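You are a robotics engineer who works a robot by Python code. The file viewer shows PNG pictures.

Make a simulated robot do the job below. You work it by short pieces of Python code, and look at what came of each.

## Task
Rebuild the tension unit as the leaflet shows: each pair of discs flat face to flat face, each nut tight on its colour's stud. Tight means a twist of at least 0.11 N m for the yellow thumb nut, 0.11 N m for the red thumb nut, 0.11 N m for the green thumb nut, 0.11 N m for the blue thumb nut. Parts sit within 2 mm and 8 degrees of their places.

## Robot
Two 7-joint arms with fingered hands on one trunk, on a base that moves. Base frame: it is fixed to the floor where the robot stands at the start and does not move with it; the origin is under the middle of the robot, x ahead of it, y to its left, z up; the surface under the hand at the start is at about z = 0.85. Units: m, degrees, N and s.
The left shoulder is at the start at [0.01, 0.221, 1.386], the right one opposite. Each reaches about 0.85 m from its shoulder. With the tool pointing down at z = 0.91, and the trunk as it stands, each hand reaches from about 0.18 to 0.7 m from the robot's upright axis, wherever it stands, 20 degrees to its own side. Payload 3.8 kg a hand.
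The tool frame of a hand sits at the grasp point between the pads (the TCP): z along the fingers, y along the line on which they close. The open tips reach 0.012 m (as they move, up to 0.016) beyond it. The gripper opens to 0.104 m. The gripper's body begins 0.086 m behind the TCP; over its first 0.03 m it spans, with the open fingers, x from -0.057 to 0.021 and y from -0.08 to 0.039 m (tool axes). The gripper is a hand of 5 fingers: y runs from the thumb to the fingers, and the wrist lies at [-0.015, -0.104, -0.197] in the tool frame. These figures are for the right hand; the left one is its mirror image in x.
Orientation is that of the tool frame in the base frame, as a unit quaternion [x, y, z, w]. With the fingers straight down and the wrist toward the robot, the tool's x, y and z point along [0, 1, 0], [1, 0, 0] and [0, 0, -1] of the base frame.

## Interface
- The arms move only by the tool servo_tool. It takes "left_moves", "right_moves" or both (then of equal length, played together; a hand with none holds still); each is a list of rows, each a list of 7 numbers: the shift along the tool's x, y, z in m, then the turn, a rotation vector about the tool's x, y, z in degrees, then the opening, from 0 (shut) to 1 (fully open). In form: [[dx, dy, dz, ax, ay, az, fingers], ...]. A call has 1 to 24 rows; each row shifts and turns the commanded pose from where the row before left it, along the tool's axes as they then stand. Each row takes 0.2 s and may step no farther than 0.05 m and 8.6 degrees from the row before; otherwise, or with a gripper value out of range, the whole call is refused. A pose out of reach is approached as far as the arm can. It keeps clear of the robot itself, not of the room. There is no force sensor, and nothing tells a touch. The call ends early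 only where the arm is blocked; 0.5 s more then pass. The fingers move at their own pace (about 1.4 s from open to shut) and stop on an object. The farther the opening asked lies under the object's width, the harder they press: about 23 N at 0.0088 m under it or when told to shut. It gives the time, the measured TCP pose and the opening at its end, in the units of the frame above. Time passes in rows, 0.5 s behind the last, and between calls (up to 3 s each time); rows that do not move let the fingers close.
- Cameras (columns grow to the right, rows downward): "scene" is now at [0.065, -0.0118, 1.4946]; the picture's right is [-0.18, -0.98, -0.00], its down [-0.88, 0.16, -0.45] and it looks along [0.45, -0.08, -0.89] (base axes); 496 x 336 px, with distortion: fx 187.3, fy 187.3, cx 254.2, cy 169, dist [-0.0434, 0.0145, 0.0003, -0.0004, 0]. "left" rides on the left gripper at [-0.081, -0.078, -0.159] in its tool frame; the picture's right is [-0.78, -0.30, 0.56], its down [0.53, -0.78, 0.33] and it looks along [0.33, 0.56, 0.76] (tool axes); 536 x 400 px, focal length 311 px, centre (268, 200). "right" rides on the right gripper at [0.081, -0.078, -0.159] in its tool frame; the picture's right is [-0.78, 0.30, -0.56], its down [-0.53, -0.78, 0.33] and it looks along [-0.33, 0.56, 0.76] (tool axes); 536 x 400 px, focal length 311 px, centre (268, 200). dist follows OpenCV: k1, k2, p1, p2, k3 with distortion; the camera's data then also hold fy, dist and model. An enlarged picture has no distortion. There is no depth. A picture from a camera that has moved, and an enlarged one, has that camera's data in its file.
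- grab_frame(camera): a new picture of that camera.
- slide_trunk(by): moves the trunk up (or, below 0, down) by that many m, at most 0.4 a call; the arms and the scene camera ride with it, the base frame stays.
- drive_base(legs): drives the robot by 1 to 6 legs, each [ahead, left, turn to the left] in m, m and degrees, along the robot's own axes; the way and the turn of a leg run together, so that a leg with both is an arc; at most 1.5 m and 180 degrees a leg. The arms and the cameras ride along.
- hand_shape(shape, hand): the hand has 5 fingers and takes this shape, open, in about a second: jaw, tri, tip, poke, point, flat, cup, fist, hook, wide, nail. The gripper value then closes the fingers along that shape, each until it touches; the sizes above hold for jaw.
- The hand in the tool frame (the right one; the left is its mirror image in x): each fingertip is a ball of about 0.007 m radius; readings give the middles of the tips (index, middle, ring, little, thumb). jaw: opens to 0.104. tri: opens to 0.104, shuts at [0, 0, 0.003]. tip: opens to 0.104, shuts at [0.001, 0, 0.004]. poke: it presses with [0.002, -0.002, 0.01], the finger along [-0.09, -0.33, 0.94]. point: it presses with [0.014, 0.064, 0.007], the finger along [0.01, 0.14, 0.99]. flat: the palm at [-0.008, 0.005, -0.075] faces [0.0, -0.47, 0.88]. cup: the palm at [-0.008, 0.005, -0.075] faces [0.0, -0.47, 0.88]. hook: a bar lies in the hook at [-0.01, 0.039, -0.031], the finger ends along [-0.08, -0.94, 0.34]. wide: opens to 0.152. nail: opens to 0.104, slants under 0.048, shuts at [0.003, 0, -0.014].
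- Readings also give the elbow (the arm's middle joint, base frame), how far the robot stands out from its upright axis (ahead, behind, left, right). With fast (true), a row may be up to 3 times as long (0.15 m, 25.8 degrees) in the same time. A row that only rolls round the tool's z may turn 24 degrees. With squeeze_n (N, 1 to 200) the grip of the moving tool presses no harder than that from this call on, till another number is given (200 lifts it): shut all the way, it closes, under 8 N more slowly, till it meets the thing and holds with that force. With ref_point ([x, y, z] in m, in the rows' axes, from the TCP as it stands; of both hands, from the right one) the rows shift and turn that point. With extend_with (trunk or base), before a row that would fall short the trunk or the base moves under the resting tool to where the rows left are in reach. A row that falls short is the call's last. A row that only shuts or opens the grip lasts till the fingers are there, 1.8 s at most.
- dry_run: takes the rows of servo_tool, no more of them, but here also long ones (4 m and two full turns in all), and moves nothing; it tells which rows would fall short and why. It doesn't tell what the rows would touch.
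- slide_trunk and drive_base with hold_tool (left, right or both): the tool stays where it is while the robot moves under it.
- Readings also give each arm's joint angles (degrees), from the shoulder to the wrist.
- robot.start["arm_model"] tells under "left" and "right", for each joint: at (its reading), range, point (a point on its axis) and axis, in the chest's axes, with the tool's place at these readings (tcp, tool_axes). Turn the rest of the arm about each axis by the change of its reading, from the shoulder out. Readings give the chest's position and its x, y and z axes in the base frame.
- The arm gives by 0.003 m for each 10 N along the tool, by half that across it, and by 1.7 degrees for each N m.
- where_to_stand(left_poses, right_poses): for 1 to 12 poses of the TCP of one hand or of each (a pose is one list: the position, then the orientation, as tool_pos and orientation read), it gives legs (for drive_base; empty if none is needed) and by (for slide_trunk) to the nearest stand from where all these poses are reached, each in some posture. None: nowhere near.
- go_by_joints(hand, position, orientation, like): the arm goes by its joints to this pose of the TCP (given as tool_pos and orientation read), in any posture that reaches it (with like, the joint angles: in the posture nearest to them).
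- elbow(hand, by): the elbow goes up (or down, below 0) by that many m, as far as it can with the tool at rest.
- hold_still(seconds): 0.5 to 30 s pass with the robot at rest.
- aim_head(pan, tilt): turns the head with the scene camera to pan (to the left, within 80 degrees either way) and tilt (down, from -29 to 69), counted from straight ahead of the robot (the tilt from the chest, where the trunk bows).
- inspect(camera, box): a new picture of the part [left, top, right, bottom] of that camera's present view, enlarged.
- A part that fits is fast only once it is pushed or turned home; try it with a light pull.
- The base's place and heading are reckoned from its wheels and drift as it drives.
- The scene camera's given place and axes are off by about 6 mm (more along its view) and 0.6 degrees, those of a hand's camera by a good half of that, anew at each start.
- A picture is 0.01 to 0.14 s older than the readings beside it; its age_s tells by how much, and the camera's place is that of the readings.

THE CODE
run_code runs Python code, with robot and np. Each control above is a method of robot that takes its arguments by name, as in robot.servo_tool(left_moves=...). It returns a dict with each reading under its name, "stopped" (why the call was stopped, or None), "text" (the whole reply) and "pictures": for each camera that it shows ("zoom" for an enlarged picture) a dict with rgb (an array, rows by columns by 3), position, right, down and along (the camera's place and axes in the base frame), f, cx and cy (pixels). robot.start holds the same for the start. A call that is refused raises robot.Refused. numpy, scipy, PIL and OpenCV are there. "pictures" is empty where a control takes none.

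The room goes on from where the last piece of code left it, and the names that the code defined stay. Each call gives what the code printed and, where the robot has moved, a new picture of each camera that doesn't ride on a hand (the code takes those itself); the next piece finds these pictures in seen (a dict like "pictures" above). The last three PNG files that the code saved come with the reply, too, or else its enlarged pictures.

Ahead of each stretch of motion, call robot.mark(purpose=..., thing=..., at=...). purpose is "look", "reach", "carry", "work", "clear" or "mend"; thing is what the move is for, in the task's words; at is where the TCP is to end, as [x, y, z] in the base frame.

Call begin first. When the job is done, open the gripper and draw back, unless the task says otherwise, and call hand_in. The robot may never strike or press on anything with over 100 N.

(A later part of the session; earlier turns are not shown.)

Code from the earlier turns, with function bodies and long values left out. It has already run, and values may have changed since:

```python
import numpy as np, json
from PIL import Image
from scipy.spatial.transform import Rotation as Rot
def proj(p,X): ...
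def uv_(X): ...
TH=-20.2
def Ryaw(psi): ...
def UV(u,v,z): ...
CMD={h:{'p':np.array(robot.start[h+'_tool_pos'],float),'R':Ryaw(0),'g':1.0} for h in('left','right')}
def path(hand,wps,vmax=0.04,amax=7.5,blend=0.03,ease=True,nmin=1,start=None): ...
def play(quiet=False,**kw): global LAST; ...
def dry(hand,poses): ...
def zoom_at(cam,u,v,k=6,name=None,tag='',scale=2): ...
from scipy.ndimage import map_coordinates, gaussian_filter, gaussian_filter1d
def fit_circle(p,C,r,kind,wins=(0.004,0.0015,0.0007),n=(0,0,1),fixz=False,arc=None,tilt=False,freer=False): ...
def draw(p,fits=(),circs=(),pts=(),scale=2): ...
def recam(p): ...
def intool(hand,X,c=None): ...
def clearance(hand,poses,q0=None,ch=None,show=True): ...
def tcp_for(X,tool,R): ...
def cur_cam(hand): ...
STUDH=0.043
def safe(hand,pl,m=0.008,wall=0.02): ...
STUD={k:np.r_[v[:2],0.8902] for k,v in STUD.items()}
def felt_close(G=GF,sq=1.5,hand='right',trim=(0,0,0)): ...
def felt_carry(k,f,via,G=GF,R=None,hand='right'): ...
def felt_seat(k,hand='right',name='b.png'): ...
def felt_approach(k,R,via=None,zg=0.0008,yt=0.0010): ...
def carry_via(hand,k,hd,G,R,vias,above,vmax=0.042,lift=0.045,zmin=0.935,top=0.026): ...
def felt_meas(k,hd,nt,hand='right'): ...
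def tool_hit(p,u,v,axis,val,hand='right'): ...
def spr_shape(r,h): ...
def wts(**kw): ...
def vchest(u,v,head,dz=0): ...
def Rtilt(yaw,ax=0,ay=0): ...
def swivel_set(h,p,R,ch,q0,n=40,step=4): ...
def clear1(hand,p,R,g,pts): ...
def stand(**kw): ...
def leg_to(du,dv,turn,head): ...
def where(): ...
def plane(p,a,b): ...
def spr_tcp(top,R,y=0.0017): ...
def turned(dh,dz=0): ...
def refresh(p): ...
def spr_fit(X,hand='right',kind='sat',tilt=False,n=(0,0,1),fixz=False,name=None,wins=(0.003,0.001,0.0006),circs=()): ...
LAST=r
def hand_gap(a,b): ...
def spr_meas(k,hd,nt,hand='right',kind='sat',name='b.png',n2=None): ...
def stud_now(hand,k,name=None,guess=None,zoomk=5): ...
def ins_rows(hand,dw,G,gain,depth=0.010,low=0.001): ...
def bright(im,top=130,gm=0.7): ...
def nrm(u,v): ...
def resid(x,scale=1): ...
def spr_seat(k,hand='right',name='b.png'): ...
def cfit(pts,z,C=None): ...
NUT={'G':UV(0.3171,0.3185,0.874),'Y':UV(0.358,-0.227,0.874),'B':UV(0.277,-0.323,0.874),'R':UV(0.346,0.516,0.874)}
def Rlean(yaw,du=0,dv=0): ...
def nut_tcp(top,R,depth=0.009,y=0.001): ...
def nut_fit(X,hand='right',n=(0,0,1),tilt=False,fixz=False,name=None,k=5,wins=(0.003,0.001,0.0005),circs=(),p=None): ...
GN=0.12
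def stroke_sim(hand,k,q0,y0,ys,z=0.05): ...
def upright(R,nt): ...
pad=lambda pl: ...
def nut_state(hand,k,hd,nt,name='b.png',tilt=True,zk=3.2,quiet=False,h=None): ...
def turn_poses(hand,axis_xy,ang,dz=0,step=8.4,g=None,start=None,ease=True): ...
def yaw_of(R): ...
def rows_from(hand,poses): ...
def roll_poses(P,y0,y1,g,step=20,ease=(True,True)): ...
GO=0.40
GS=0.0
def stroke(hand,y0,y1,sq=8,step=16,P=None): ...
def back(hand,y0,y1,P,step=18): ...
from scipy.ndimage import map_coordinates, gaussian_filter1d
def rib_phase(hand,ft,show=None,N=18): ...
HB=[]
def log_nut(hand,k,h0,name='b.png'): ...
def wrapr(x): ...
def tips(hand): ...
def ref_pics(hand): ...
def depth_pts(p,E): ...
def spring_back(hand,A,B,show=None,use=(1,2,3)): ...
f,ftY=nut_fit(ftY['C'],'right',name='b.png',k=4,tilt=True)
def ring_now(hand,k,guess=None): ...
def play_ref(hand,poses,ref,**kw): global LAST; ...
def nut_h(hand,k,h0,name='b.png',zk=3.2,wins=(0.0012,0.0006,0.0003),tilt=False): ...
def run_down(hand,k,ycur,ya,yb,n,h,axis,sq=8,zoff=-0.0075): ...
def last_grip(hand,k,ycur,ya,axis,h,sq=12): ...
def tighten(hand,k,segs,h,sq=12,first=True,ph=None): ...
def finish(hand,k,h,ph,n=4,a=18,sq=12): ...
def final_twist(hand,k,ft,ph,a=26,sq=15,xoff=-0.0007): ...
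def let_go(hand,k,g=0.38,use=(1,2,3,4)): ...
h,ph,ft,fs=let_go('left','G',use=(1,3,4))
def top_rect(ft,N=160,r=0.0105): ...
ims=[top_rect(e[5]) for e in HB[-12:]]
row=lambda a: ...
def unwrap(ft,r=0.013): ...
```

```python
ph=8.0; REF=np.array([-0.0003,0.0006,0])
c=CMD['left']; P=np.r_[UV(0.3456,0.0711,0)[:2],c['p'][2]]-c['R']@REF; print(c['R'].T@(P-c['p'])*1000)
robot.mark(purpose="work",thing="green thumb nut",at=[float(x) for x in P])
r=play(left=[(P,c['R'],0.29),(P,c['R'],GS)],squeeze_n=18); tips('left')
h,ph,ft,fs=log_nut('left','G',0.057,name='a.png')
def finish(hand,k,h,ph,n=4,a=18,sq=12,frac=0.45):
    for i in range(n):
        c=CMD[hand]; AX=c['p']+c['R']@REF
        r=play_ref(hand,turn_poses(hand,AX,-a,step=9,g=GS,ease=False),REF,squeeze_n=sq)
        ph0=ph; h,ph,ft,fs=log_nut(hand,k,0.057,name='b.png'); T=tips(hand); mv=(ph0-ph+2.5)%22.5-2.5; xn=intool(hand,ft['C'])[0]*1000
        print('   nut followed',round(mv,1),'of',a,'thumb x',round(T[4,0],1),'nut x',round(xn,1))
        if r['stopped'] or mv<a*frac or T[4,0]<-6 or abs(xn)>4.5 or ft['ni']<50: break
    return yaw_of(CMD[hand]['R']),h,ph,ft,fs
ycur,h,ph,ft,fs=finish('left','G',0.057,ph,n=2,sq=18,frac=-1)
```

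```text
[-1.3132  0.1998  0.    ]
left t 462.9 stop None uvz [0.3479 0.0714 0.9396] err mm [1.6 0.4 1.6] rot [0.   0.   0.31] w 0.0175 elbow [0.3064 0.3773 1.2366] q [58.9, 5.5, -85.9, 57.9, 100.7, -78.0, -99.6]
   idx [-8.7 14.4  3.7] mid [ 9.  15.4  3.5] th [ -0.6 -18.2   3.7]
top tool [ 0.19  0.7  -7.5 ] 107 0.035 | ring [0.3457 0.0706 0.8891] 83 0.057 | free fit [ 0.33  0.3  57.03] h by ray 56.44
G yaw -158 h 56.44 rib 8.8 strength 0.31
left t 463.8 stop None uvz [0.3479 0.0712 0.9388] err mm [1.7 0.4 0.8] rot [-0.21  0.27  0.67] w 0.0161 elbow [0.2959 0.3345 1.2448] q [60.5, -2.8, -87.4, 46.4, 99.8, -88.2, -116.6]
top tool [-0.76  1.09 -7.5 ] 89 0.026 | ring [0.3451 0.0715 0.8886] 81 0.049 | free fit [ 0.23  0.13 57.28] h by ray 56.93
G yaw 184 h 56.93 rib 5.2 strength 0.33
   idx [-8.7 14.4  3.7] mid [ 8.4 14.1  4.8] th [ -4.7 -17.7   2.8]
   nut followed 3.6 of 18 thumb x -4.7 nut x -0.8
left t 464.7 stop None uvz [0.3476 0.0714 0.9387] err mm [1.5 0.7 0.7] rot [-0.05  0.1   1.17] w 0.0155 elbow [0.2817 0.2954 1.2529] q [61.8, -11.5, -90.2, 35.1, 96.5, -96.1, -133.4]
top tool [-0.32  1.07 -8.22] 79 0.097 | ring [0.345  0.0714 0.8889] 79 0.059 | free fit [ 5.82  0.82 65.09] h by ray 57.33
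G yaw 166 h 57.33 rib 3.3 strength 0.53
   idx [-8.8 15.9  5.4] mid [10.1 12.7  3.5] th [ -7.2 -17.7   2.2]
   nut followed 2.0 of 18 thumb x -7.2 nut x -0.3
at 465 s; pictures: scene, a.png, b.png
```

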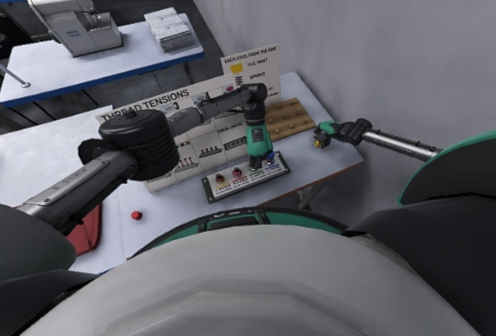

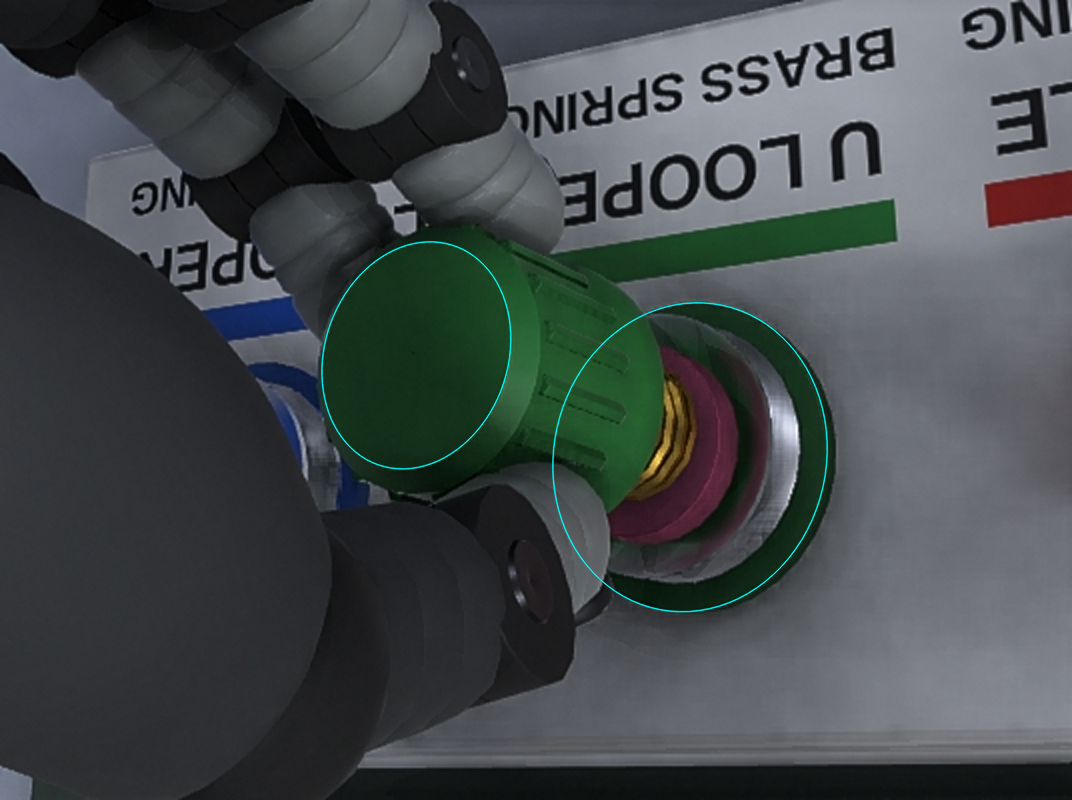

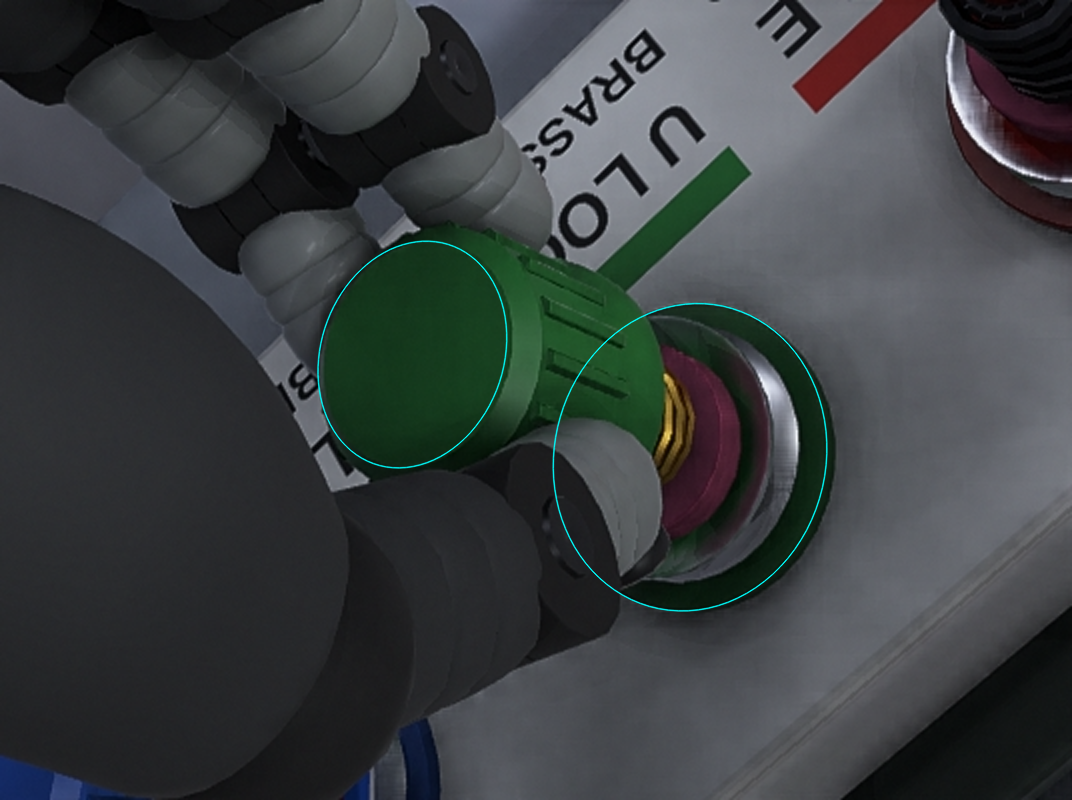

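```python
robot.mark(purpose="clear",thing="green thumb nut",at=[float(x) for x in CMD['left']['p']+[0,0,0.03]])
h,ph,ft,fs=let_go('left','G',use=(1,3,4))
```

```text
left t 466.4 stop None uvz [0.3478 0.0721 0.9393] err mm [1.7 1.4 1.3] rot [-0.05  0.1   0.41] w 0.0389 elbow [0.2811 0.2912 1.2543] q [61.8, -11.8, -90.4, 34.8, 96.4, -96.4, -134.1]
n 173 inl [(1, 8), (3, 141), (4, 5)] shift mm [-0.6  -0.46  0.15] turn deg [0.011 0.023 0.76 ] sd [0.005 0.008 0.008 0.008 0.004 0.001] -> torque about 0.45 Nm
top tool [ 0.25  1.84 -7.51] 89 0.033 | ring [0.3442 0.0709 0.8886] 78 0.062 | free fit [ 0.66  0.08 57.77] h by ray 56.89
G yaw 166 h 56.89 rib 5.7 strength 0.43
at 466 s; pictures: scene, b.png
```

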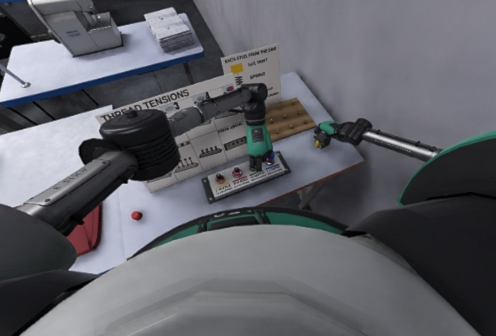

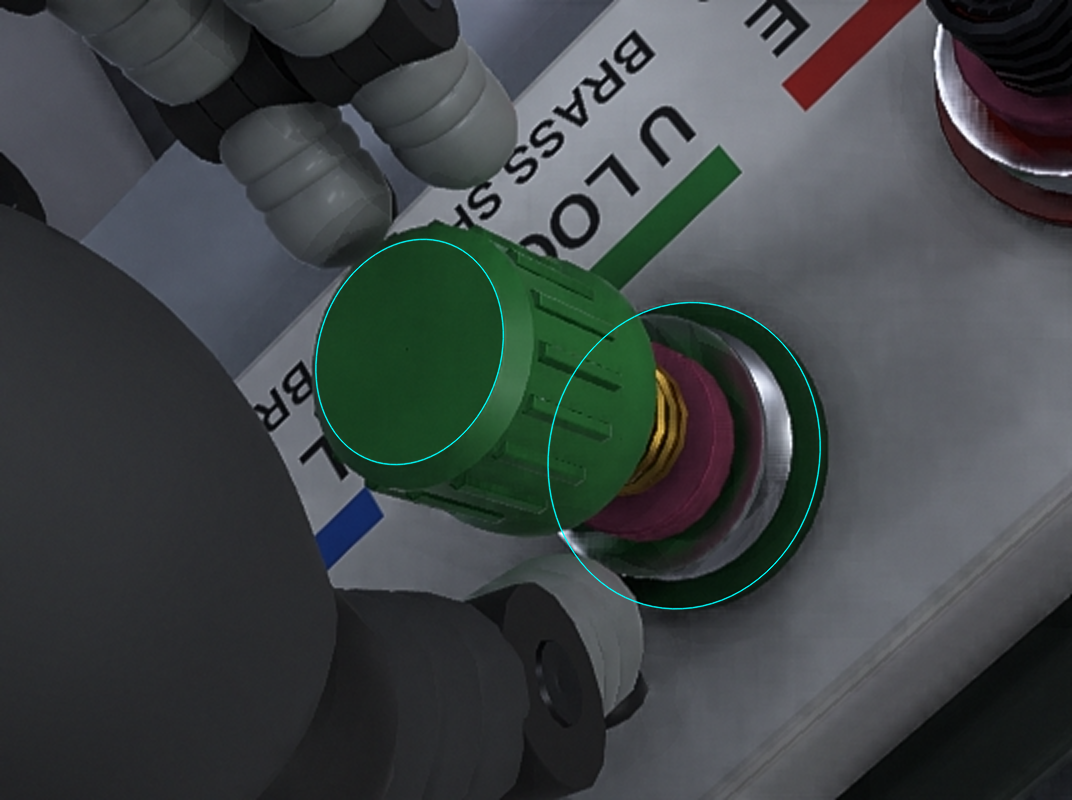

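```python
cL=CMD['left']; cR=CMD['right']; print(uv_(NUT['R']))
YR=-5; RrL=Ryaw(YR+TH); hovR=nut_tcp(NUT['R'],RrL,y=0.0005)+[0,0,0.028]
plL=path('left',[(cL['p']+[0,0,0.032],Ryaw(-180+TH),0.38),(UV(0.335,0.20,0.975),Ryaw(-125+TH),0.38),(UV(0.335,0.40,0.965),Ryaw(-60+TH),0.38),(hovR+[0,0,0.02],Ryaw(YR-10+TH),0.37),(hovR,RrL,0.37)],vmax=0.035,amax=8.4,blend=0.015)
hdR=intool('right',ftY['C']); ntR=cR['R'].T@ftY['n']
YY=150; RY=Ryaw(YY+TH); hovY=tcp_for(STUD['Y']+[0,0,0.0745],hdR,RY)
plR=[(cR['p']+[0,0,0.004],cR['R'],GN)]+path('right',[(cR['p']+[0,0,0.03],cR['R'],GN),(UV(0.33,-0.12,0.965),Ryaw(15+TH),GN),(UV(0.305,-0.02,0.985),Ryaw(60+TH),GN),(UV(0.31,0.12,0.985),Ryaw(115+TH),GN),(hovY+[0,0,0.012],Ryaw(YY-3+TH),GN),(hovY,RY,GN)],vmax=0.032,amax=8.4,blend=0.02)
plR=[(cR['p'],cR['R'],GN)]*2+plR
print(len(plL),len(plR))
n=max(len(plL),len(plR)); A=plL+[plL[-1]]*(n-len(plL)); B=plR+[plR[-1]]*(n-len(plR))
for a,b in zip(A,B): print(uv_(a[0]).round(3),round(yaw_of(a[1])),'|',uv_(b[0]).round(3),round(yaw_of(b[1])),round(hand_gap(a,b),3))
clearance('left',plL); clearance('right',plR)
print(robot.dry_run(left_moves=rows_from('left',A[1::2]+[A[-1]]),right_moves=rows_from('right',B[1::2]+[B[-1]]))['text'])
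PY=STUD['Y']+[0,0,0.054]
for y0_ in (150,165,180):
    Bq=B[3::4]+[(PY,Ryaw(y_+TH),0.2) for y_ in range(y0_,-110,-20)]; Aq=A[3::4]; Aq=Aq+[A[-1]]*(len(Bq)-len(Aq))
    print(y0_,len(B[3::4]),robot.dry_run(left_moves=rows_from('left',Aq),right_moves=rows_from('right',Bq))['text'].split('\n')[0])
```

```text
[0.346 0.516 0.874]
25 26
[0.346 0.071 0.947] 170 | [ 0.358 -0.227  0.869] -10 0.118
[0.346 0.071 0.963] 177 | [ 0.358 -0.227  0.869] -10 0.116
[0.345 0.082 0.97 ] 185 | [ 0.358 -0.227  0.873] -10 0.125
[0.344 0.101 0.971] 193 | [ 0.358 -0.227  0.884] -10 0.142
[0.342 0.12  0.972] -159 | [ 0.355 -0.216  0.905] -8 0.154
[0.34  0.139 0.973] -151 | [ 0.348 -0.19   0.922] -1 0.164
[0.339 0.158 0.973] -143 | [ 0.341 -0.164  0.938] 5 0.177
[0.337 0.177 0.974] -135 | [ 0.335 -0.138  0.954] 11 0.193
[0.335 0.197 0.975] -127 | [ 0.329 -0.115  0.965] 18 0.214
[0.335 0.22  0.974] -118 | [ 0.324 -0.096  0.97 ] 26 0.225
[0.335 0.245 0.973] -110 | [ 0.319 -0.078  0.974] 34 0.23
[0.335 0.27  0.972] -102 | [ 0.315 -0.059  0.977] 42 0.233
[0.335 0.295 0.97 ] -94 | [ 0.31  -0.041  0.981] 51 0.238
[0.335 0.32  0.969] -86 | [ 0.306 -0.022  0.984] 59 0.242
[0.335 0.344 0.968] -78 | [ 0.306 -0.002  0.985] 67 0.246
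[0.335 0.369 0.966] -70 | [0.306 0.019 0.985] 75 0.251
[0.335 0.394 0.965] -62 | [0.307 0.04  0.985] 84 0.258
[0.336 0.416 0.958] -54 | [0.308 0.061 0.985] 92 0.261
[0.338 0.437 0.95 ] -46 | [0.309 0.082 0.985] 100 0.266
[0.34  0.458 0.941] -38 | [0.309 0.103 0.985] 108 0.267
[0.342 0.478 0.932] -30 | [0.313 0.124 0.984] 117 0.258
[0.344 0.499 0.924] -22 | [0.321 0.146 0.981] 125 0.238
[0.345 0.515 0.913] -13 | [0.331 0.167 0.977] 133 0.214
[0.346 0.516 0.902] -8 | [0.34  0.188 0.974] 141 0.183
[0.346 0.516 0.896] -5 | [0.346 0.2   0.968] 147 0.166
[0.346 0.516 0.896] -5 | [0.346 0.202 0.959] 150 0.164
left clear {'wall': (0.37, 0, 29), 'L1': (0.063, 24, 5), 'L2': (0.26, 0, 29), 'ik': 0.0002} q end [ 35.  89. -97. 120. -15. -37. 109.]
right clear {'wall': (0.039, 8, 38), 'L1': (0.077, 25, 29), 'L2': (0.243, 0, 6), 'ik': 0.0001} q end [  55.    5.  -79.   64.   92.  -91. -107.]
every row is in reach
left fingertips at the last pose, as now bent (base frame): [[0.524, 0.347, 0.893], [0.531, 0.362, 0.893], [0.507, 0.391, 0.953], [0.511, 0.402, 0.959], [0.477, 0.377, 0.894]]
right fingertips at the last pose, as now bent (base frame): [[0.378, 0.078, 0.956], [0.392, 0.089, 0.956], [0.419, 0.082, 1.021], [0.428, 0.088, 1.027], [0.408, 0.056, 0.957]]
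150 6 every row is in reach
165 6 every row is in reach
180 6 every row is in reach
at 466 s; pictures: scene
```

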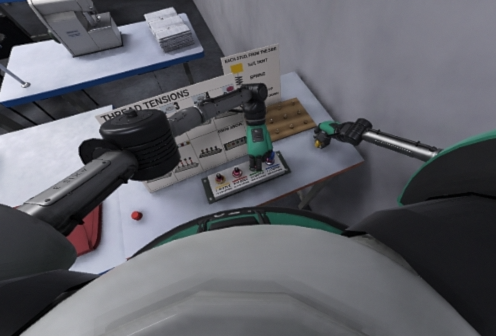

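```python
YY=180; RY=Ryaw(YY+TH); hovY=tcp_for(STUD['Y']+[0,0,0.0745],hdR,RY)
plR=[(cR['p']+[0,0,0.004],cR['R'],GN)]+path('right',[(cR['p']+[0,0,0.03],Ryaw(-4+TH),GN),(UV(0.33,-0.12,0.965),Ryaw(22+TH),GN),(UV(0.305,-0.02,0.985),Ryaw(72+TH),GN),(UV(0.31,0.12,0.985),Ryaw(135+TH),GN),(hovY+[0,0,0.012],Ryaw(YY-5+TH),GN),(hovY,RY,GN)],vmax=0.032,amax=8.4,blend=0.02)
n=max(len(plL),len(plR)); A=plL+[plL[-1]]*(n-len(plL)); B=plR+[plR[-1]]*(n-len(plR))
print(n,min(hand_gap(a,b) for a,b in zip(A,B))); safe('right',plR)
t=robot.dry_run(left_moves=rows_from('left',A[1::2]+[A[-1]]),right_moves=rows_from('right',B[1::2]+[B[-1]]))['text']; print(t.split('\n')[0])
assert 'every row' in t
robot.mark(purpose="carry",thing="yellow thumb nut",at=[float(x) for x in hovY])
r=play(left=A,right=B,squeeze_n=3)
ft,fs=nut_state('right','Y',hdR,ntR,name='a.png')
f,ftR=nut_fit(NUT['R'],'left',name='b.png',k=4,wins=(0.005,0.002,0.001,0.0005))
```

```text
27 0.11835013309690576
right clear {'wall': (0.038, 6, 38), 'L1': (0.071, 26, 29), 'L2': (0.244, 0, 6), 'ik': 0.0001} q end [  60.   -5.  -86.   53.   89. -102. -132.]
every row is in reach
left t 473.6 stop None uvz [0.3457 0.5174 0.897 ] err mm [0.2 1.4 0.5] rot [-0.29 -0.18  0.29] w 0.0389 elbow [0.1375 0.7132 1.3539] q [35.3, 88.8, -97.5, 120.0, -15.6, -36.8, 109.9]
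right t 473.6 stop None uvz [0.3465 0.2027 0.9593] err mm [0.3 0.6 0.2] rot [-0.04  0.25 -0.16] w 0.0192 elbow [ 0.2253 -0.0011  1.2494] q [61.5, -5.2, -89.5, 52.5, 92.7, -101.0, -132.1]
top tool [ 0.18 -0.02 -5.62] n tool [-0.008 -0.002 -1.   ] n w [0.005 0.007 1.   ] 116 0.043 | ring [0.347  0.2021 0.8906] 85 0.044 | top-ring [-0.83  0.1  74.15]
sil [0.3415 0.5146 0.8739] tool mm [-1.83 -3.82 22.62] n tool [ 0.  0. -1.] 97 0.089
top [0.3415 0.5143 0.8742] tool mm [-2.06 -3.85 22.3 ] n tool [ 0.  0. -1.] 120 0.031
at 474 s; pictures: scene, a.png, b.png
```

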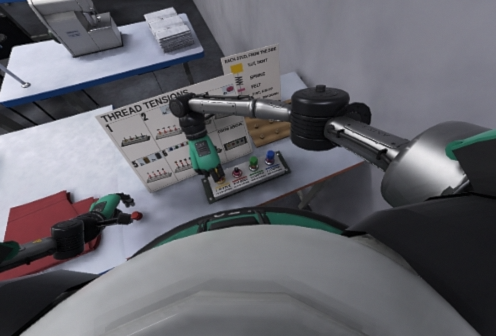

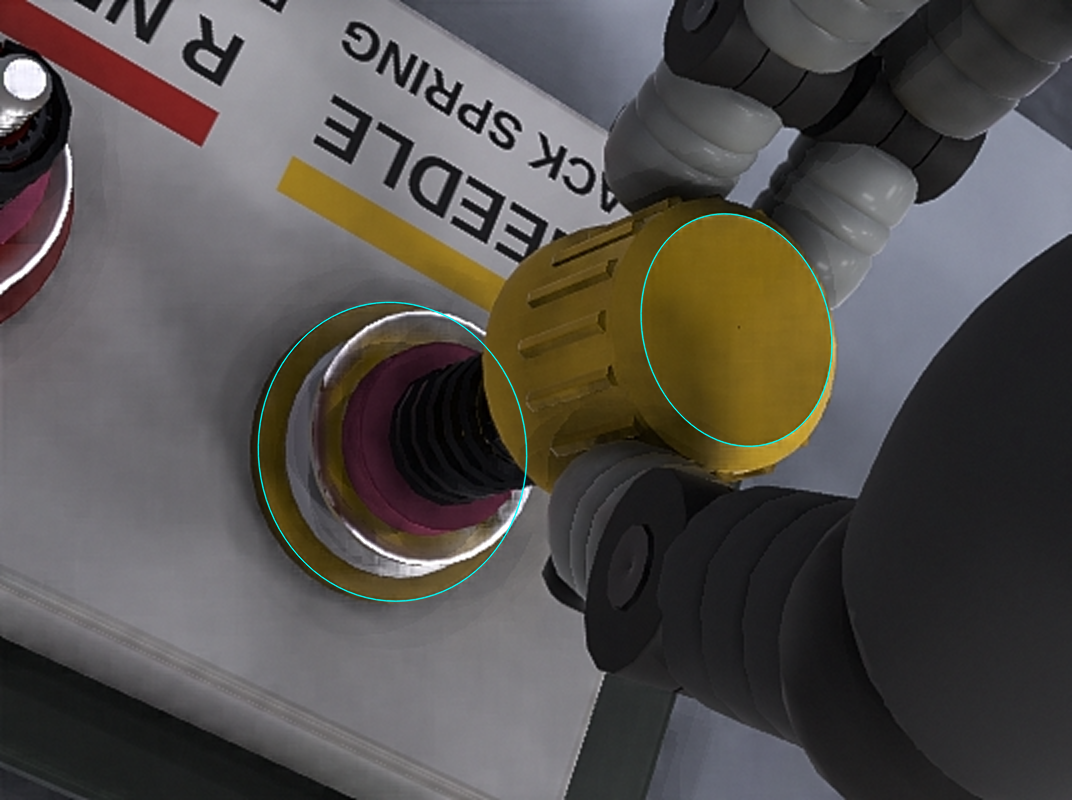

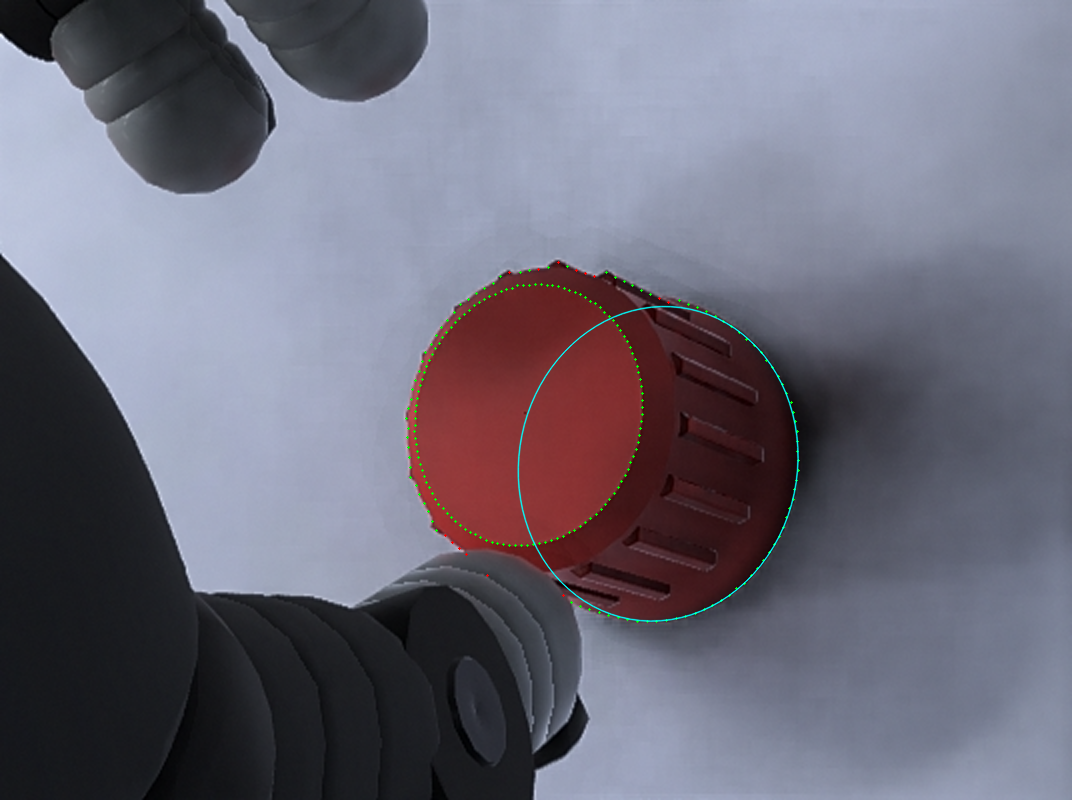

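```python
c=CMD['right']; cL=CMD['left']; hdR=intool('right',ft['C'])
dw=fs['C']+[0,0,STUDH]-(ft['C']-[0,0,0.024]); print(dw*1000)
cc=c['p']+np.r_[dw[:2],0]*0.7; gap=-dw[2]
plR=[(cc-[0,0,z],c['R'],GN) for z in (gap-0.004,gap-0.0015,gap+0.0005,gap+0.0025,gap+0.0048,gap+0.0064)]
gR=nut_tcp(ftR['C'],cL['R'],y=0.0005); gR[:2]=cL['p'][:2]+(gR-cL['p'])[:2]*0.95
plL=path('left',[(np.r_[gR[:2],gR[2]+0.018],cL['R'],0.37),(gR,cL['R'],0.35)],vmax=0.007,blend=0.003)
robot.mark(purpose="carry",thing="yellow thumb nut",at=[float(x) for x in plR[-1][0]])
r=play(left=plL,right=plR,squeeze_n=3)
ft,fs=nut_state('right','Y',hdR,ntR,name='a.png')
f,ftR=nut_fit(ftR['C'],'left',name='b.png',k=4)
```

```text
[ 0.8262 -0.0975 -7.1457]
left t 475.2 stop None uvz [0.3418 0.515  0.8683] err mm [ 0.6  0.5 -0.4] rot [-0.45 -0.15  0.2 ] w 0.0368 elbow [0.1493 0.71   1.3352] q [33.1, 84.3, -98.3, 115.5, -20.0, -37.6, 114.3]
right t 475.2 stop None uvz [0.3482 0.2037 0.9451] err mm [ 1.4  1.5 -0.5] rot [-0.13  0.19 -0.32] w 0.019 elbow [0.2209 0.0101 1.2457] q [60.5, -6.4, -90.0, 49.6, 91.7, -100.1, -133.9]
top tool [ 0.34  0.43 -5.43] n tool [-0.001  0.001 -1.   ] n w [-0.     0.001  1.   ] 112 0.038 | ring [0.3467 0.2017 0.8902] 82 0.042 | top-ring [-0.3   0.28 60.81]
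sil [0.3417 0.5146 0.8738] tool mm [ 0.2   0.45 -5.11] n tool [ 0.  0. -1.] 105 0.085
top [0.3415 0.5144 0.8742] tool mm [-0.06  0.34 -5.54] n tool [ 0.  0. -1.] 105 0.04
at 475 s; pictures: scene, a.png, b.png
```

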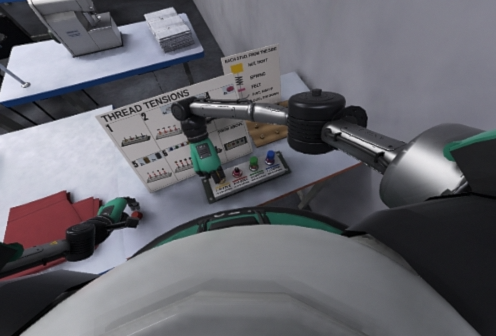

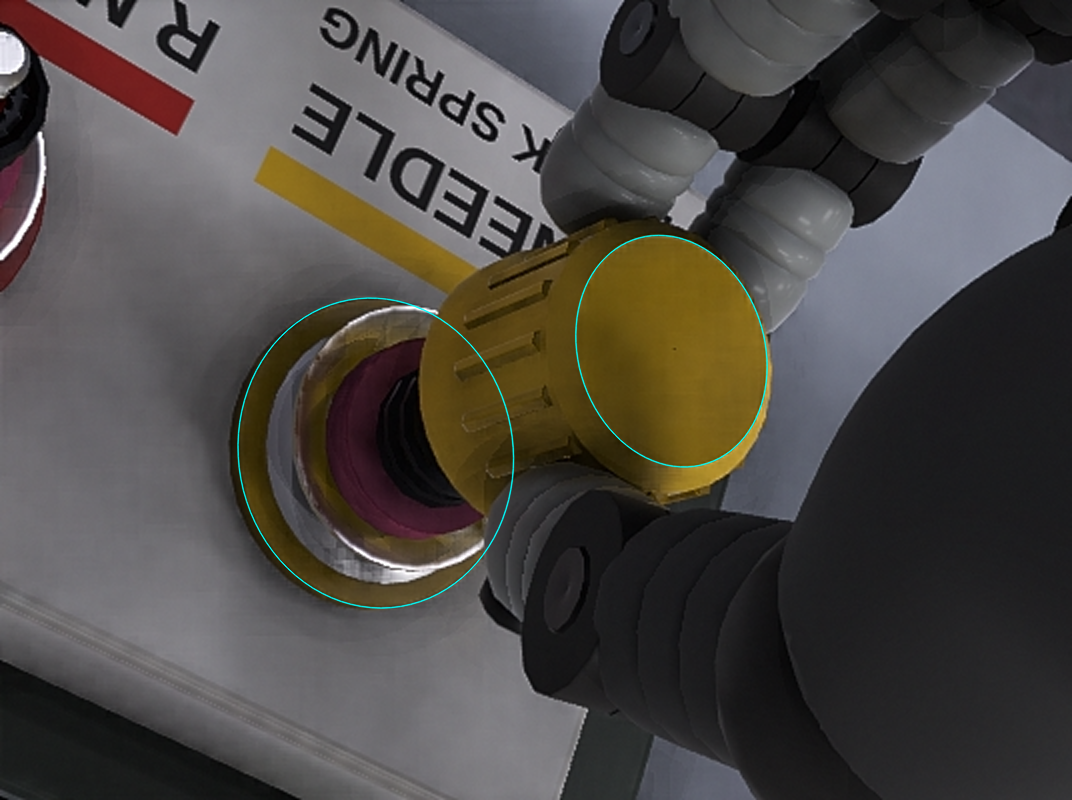

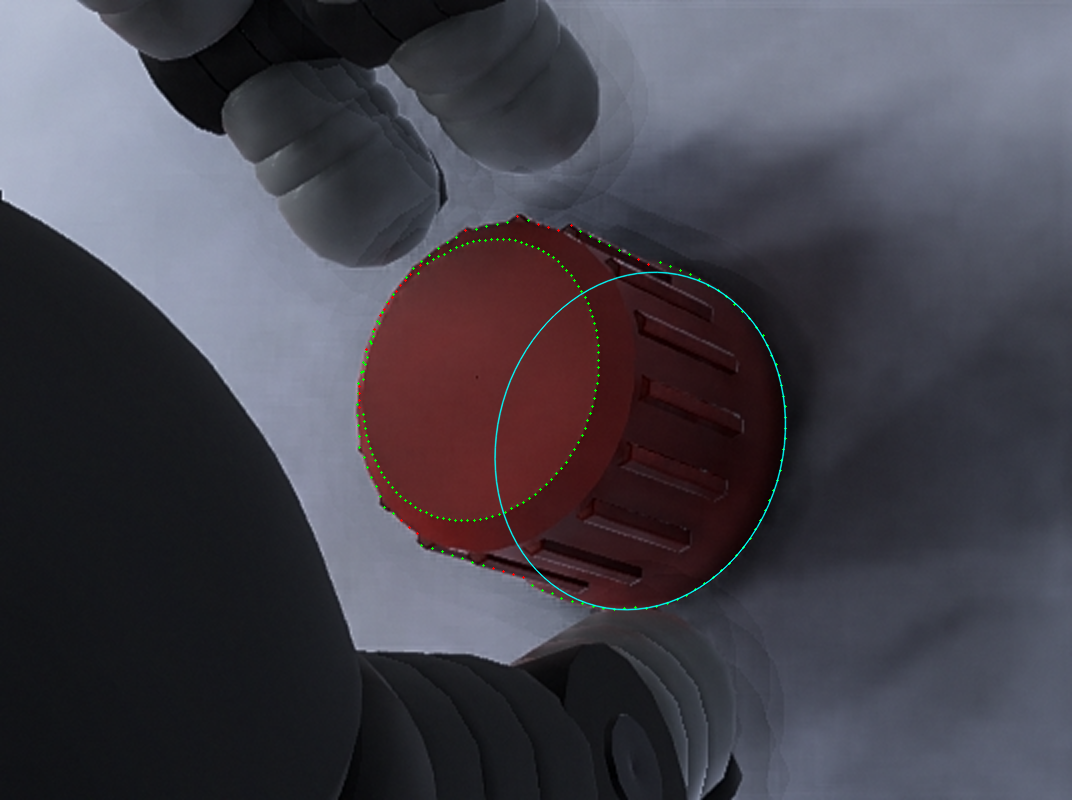

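```python
c=CMD['right']; cL=CMD['left']
P1=c['p']-[0,0,0.001]
plR=[(c['p']-[0,0,0.001*min(1,t*1.6)],Ryaw(180-45*t+TH),GN) for t in (0.08,0.26,0.445,0.63,0.815,1)]+roll_poses(P1,135,-95,GN,15,(False,True))
plL=[(cL['p'],cL['R'],g_) for g_ in (0.28,0.24,0.2,GN)]
print(len(plR),min(hand_gap((cL['p'],cL['R'],0.3),b) for b in plR)); b=clearance('right',plR); t=dry('right',plR)
assert 'every row' in t and b['L1'][0]>0.03
robot.mark(purpose="work",thing="yellow thumb nut",at=[float(x) for x in P1])
r=play(left=plL,right=plR,squeeze_n=3)
h,ph,ft,fs=log_nut('right','Y',0.0603,name='a.png'); tips('right')
f,ftR=nut_fit(ftR['C'],'left',name='b.png',k=4,tilt=True)
print(LAST['text'].split('right joints allow')[-1][:60])
```

```text
23 0.09421853749739495
right clear {'wall': (0.16, 10, 38), 'L1': (0.063, 1, 29), 'L2': (0.279, 3, 29), 'ik': 0.0244} q end [   9.  -20.  -44.   77.  -40. -112.  119.]
every row is in reach
right fingertips at the last pose, as now bent (base frame): [[0.397, 0.051, 0.941], [0.381, 0.059, 0.941], [0.376, 0.086, 1.006], [0.367, 0.092, 1.012], [0.404, 0.087, 0.942]]
left t 480.8 stop None uvz [0.3409 0.5156 0.87  ] err mm [-0.3  1.1  1.3] rot [-0.35 -0.09  0.29] w 0.0222 elbow [0.1485 0.7081 1.3379] q [33.2, 84.4, -98.3, 115.6, -20.0, -37.6, 114.2]
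right t 480.8 stop None uvz [0.3476 0.203  0.9453] err mm [0.8 0.8 0.7] rot [-0.06 -0.81 -0.09] w 0.0205 elbow [0.204  0.0196 1.2194] q [54.1, -7.8, -93.7, 69.4, 44.8, -114.8, 163.0]
top tool [-1.21  0.83 -4.7 ] 119 0.047 | ring [0.3453 0.2017 0.8898] 85 0.058 | free fit [ 1.08  0.01 60.81] h by ray 59.44
Y yaw -95 h 59.44 rib 14.7 strength 0.48
   idx [ 8.7 17.4  3.9] mid [-8.6 16.9  3.3] th [ -1.5 -19.1   3.7]
sil [0.3423 0.5139 0.874 ] tool mm [-0.42  1.15 -5.32] n tool [ 0.007  0.021 -1.   ] 87 0.107
top [0.3428 0.5144 0.8734] tool mm [ 0.11  1.54 -4.7 ] n tool [-0.002  0.006 -1.   ] 111 0.07
 a turn about the tool's z of: [10.0, -290.0]
trunk travel l
at 481 s; pictures: scene, a.png, b.png
```

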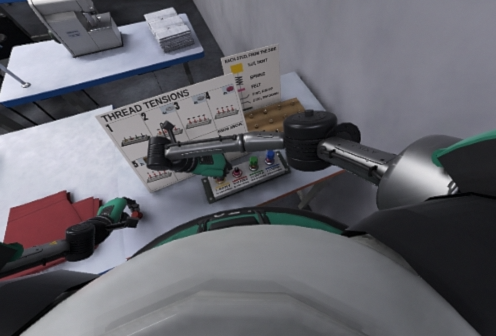

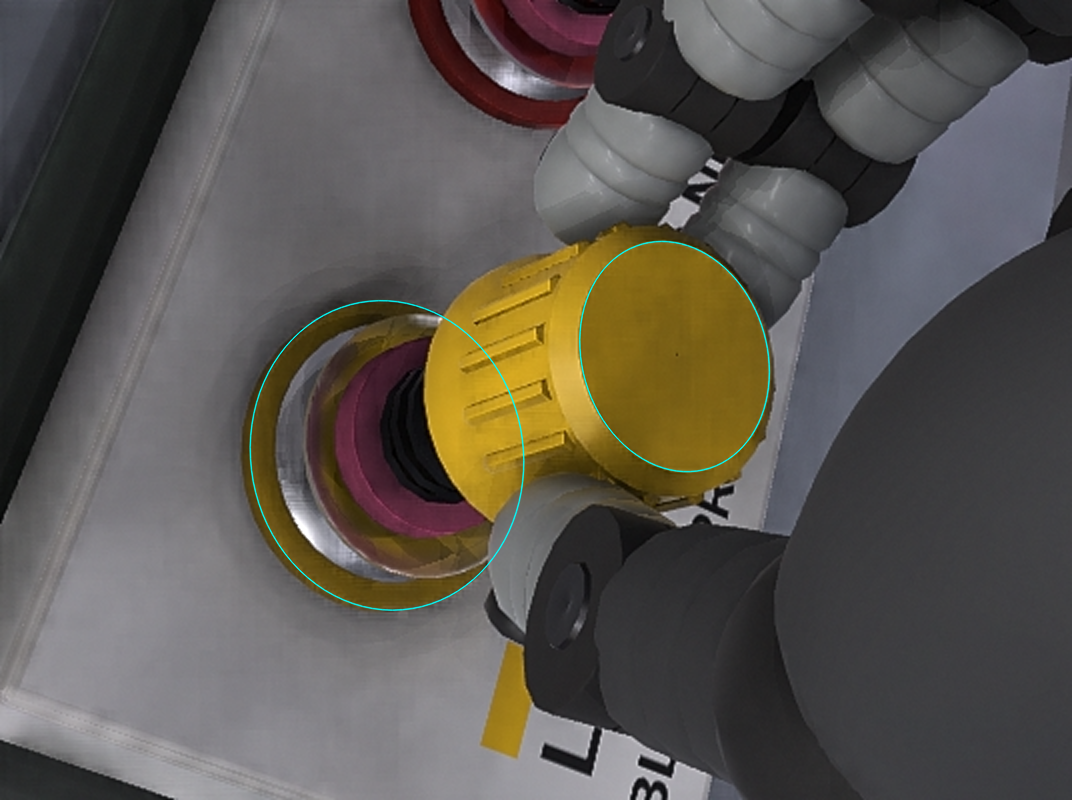

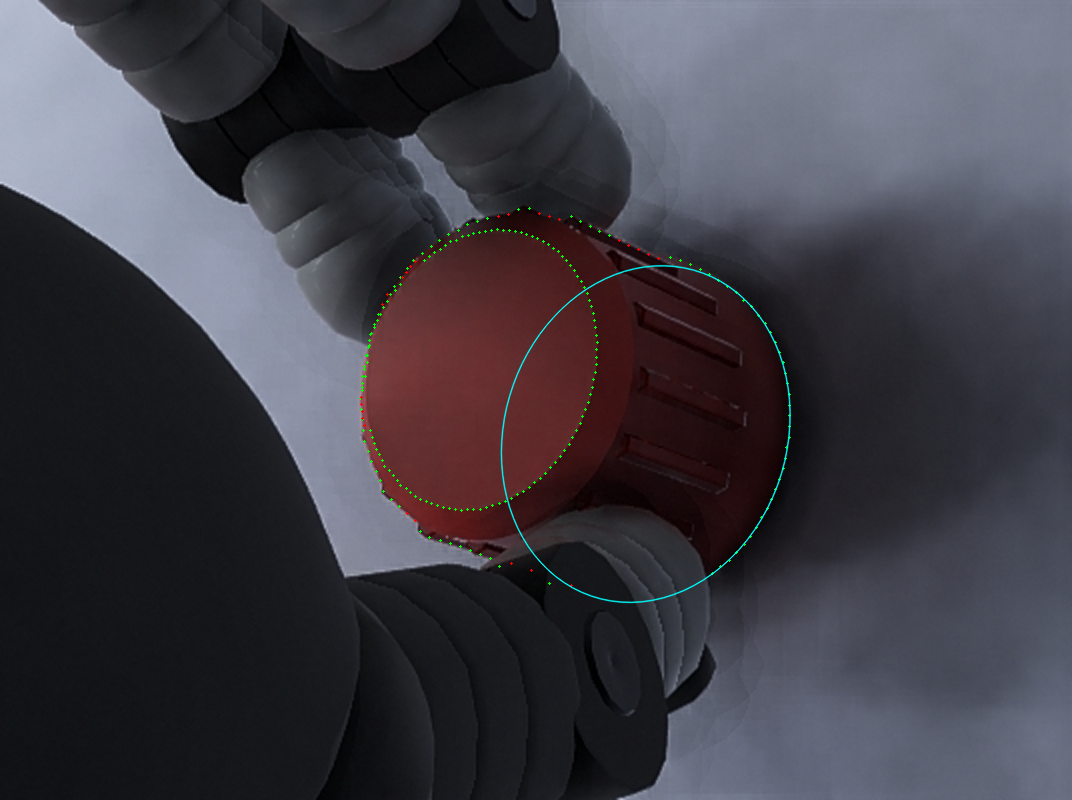

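```python
h=0.0603; AXY=UV(0.3463,0.2018,0.890)
ps=[(CMD['right']['p'],CMD['right']['R'],GO),(AXY+[0,0,h-0.0075],Ryaw(-88+TH),GO)]+roll_poses(AXY+[0,0,h-0.0075],-88,185,GO,18,(False,True)); t=dry('right',ps)
if 'every row' in t:
    ycur,h,ph,ft,fs=run_down('right','Y',-95,185,-87,2,h,AXY)
```

```text
every row is in reach
right fingertips at the last pose, as now bent (base frame): [[0.377, 0.066, 0.94], [0.382, 0.083, 0.94], [0.408, 0.093, 1.005], [0.412, 0.103, 1.011], [0.415, 0.066, 0.941]]
right t 486.4 stop None uvz [0.3474 0.2033 0.9435] err mm [1.1 1.5 0.7] rot [0.02 0.16 0.25] w 0.0417 elbow [0.2389 0.0224 1.2877] q [72.1, -10.2, -113.4, 48.8, -65.4, 91.4, 39.5]
right t 492.8 stop None uvz [0.3458 0.2032 0.943 ] err mm [-0.5  1.4  0.2] rot [-0.18  0.37 -0.05] w 0.0196 elbow [0.1982 0.015  1.2092] q [52.6, -6.4, -93.5, 72.7, 39.5, -115.4, 155.7]
top tool [ 1.5  -0.69 -7.43] 112 0.034 | ring [0.3478 0.2025 0.8898] 88 0.052 | free fit [-0.79 -0.34 59.26] h by ray 60.42
Y yaw -87 h 60.42 rib 17.8 strength 0.36
   idx [ 8.4 16.2  4. ] mid [-8.9 13.6  4.3] th [ -0.3 -19.1   1.9]
   drop -0.12 expected 0.76
at 493 s; pictures: scene, b.png
```

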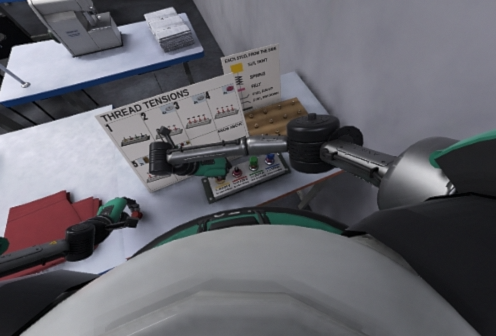

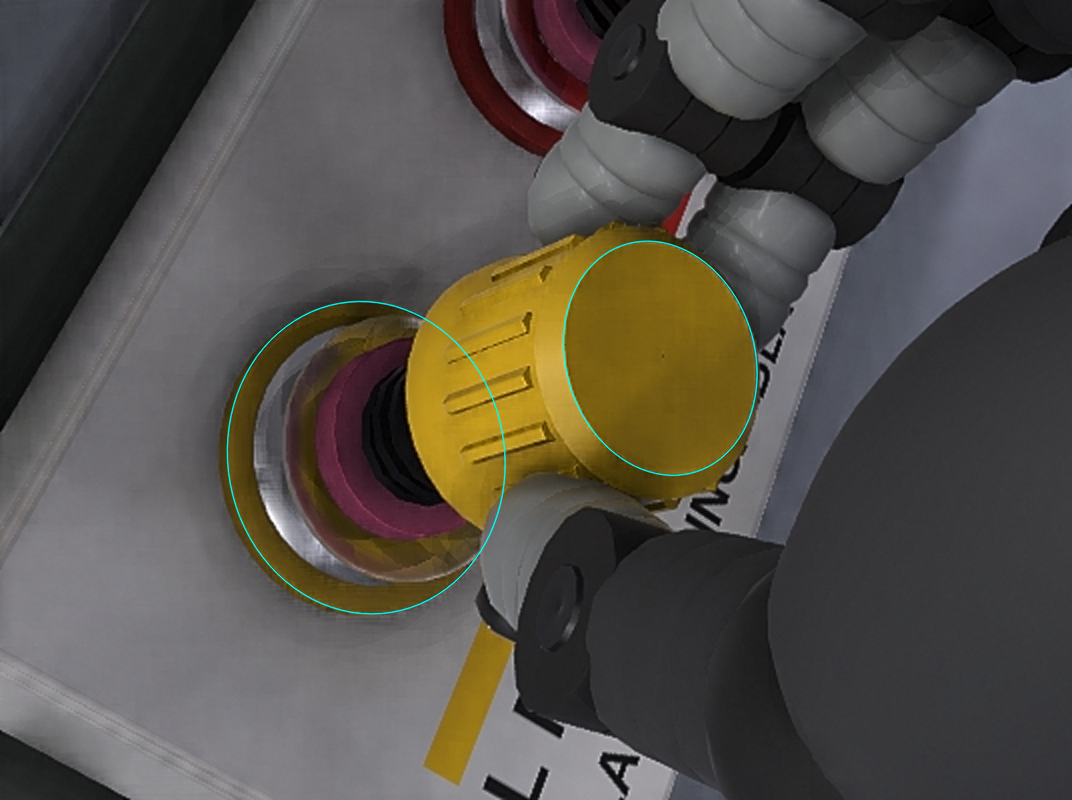

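```python
def nut_h(hand,k,h0,name='b.png',zk=3.2,wins=(0.0012,0.0006,0.0003),tilt=False):
    c=CMD[hand]; Rm=Rot.from_quat(LAST[hand+'_orientation']).as_matrix(); n=c['R']@Rm.T@np.array([0,0,1.]); n=(0.75*n+0.25*np.array([0,0,1.])); n/=np.linalg.norm(n)
    fs=ring_now(hand,k); X=fs['C']+h0*n
    q=proj(cur_cam(hand),X-[0,0,0.008]); p=recam(zoom_at(hand,*q,5))
    ft=fit_circle(p,X,0.011,'rgb',wins=wins,tilt=tilt,n=n)
    o=np.array(p['position']); d=ft['C']-o; t,hl=np.linalg.lstsq(np.c_[d,-n],fs['C']-o,rcond=None)[0]
    raw=(ft['C']-fs['C']); ft['hl']=hl; ft['free']=raw@n; ft['C']=o+t*d
    print('top tool',(intool(hand,ft['C'])*1000).round(2),ft['ni'],round(ft['rms'],3),'| ring',uv_(fs['C']),fs['ni'],round(fs['rms'],3),'| h free',round(ft['free']*1000,2),'h by ray',round(hl*1000,2))
    if name:
        q=proj(cur_cam(hand),STUD[k]+[0,0,0.035]); p3=recam(zoom_at(hand,*q,zk))
        Image.fromarray(draw(p3,[],circs=[(ft['C'],0.011,ft['n']),(fs['C'],0.018)])).save(name)
    return ft,fs
def run_down(hand,k,ycur,ya,yb,n,h,axis,sq=8,zoff=-0.0075):
    for i in range(n):
        P=np.r_[axis[:2],axis[2]+h+zoff]
        r=back(hand,ycur,ya,P)
        if r['stopped']: break
        r=stroke(hand,ya,yb,sq=sq); ycur=yb
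        he=h-(ya-yb)/360e3; hm,ph,ft,fs=log_nut(hand,k,he); T=tips(hand); h=0.6*he+0.4*hm
        print('   measured',round(hm*1000,2),'expected',round(he*1000,2))
        if r['stopped'] or abs(hm-he)>0.0008 or abs(T[4,0])>4: break
    return ycur,h,ph,ft,fs
ft,fs=nut_h('right','Y',0.0596,name=None)
AXY=UV(0.3468,0.202,0.890)
ycur,h,ph,ft,fs=run_down('right','Y',ycur,180,-82,2,0.0597,AXY)
```

```text
top tool [ 1.27 -0.47 -7.  ] 115 0.032 | ring [0.3478 0.2025 0.8898] 86 0.051 | h free 59.52 h by ray 59.97
right t 498.1 stop None uvz [0.3485 0.2023 0.943 ] err mm [1.7 0.3 0.8] rot [ 0.22  0.29 -0.  ] w 0.0419 elbow [0.2373 0.0162 1.2917] q [72.9, -9.4, -114.7, 49.0, -61.6, 89.1, 42.3]
right t 504.7 stop None uvz [0.3457 0.2019 0.9428] err mm [-1.1 -0.1  0.6] rot [0.01 0.11 0.14] w 0.0161 elbow [0.1929 0.0037 1.1998] q [50.9, -4.8, -92.4, 75.7, 34.5, -115.2, 150.7]
top tool [ 1.54 -0.82 -6.5 ] 118 0.031 | ring [0.3484 0.203  0.8895] 86 0.055 | h free 58.74 h by ray 59.18
Y yaw -82 h 59.18 rib 5.5 strength 0.51
   idx [10.4 15.1  5. ] mid [-9.2 14.9  3.9] th [  0.  -19.3   2.4]
   measured 59.18 expected 58.97
right t 509.9 stop None uvz [0.3477 0.2033 0.9414] err mm [ 0.9  1.3 -0.2] rot [ 0.12  0.23 -0.  ] w 0.0409 elbow [0.2385 0.0166 1.2887] q [72.7, -9.4, -114.9, 48.8, -61.7, 88.9, 42.1]
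right t 515.8 stop None uvz [0.3473 0.2034 0.9423] err mm [0.5 1.4 0.7] rot [ 0.24  0.09 -0.2 ] w 0.0193 elbow [0.1901 0.0051 1.2035] q [50.3, -5.1, -91.8, 74.9, 33.8, -115.1, 150.3]
top tool [-0.66  0.24 -6.77] 110 0.033 | ring [0.3464 0.2015 0.8899] 81 0.053 | h free 58.07 h by ray 58.46
Y yaw -82 h 58.46 rib 22.0 strength 0.43
   idx [ 8.2 14.8  4.3] mid [-8.8 17.7  3.3] th [ -0.8 -17.8   3. ]
   measured 58.46 expected 58.33
at 516 s; pictures: scene, b.png
```

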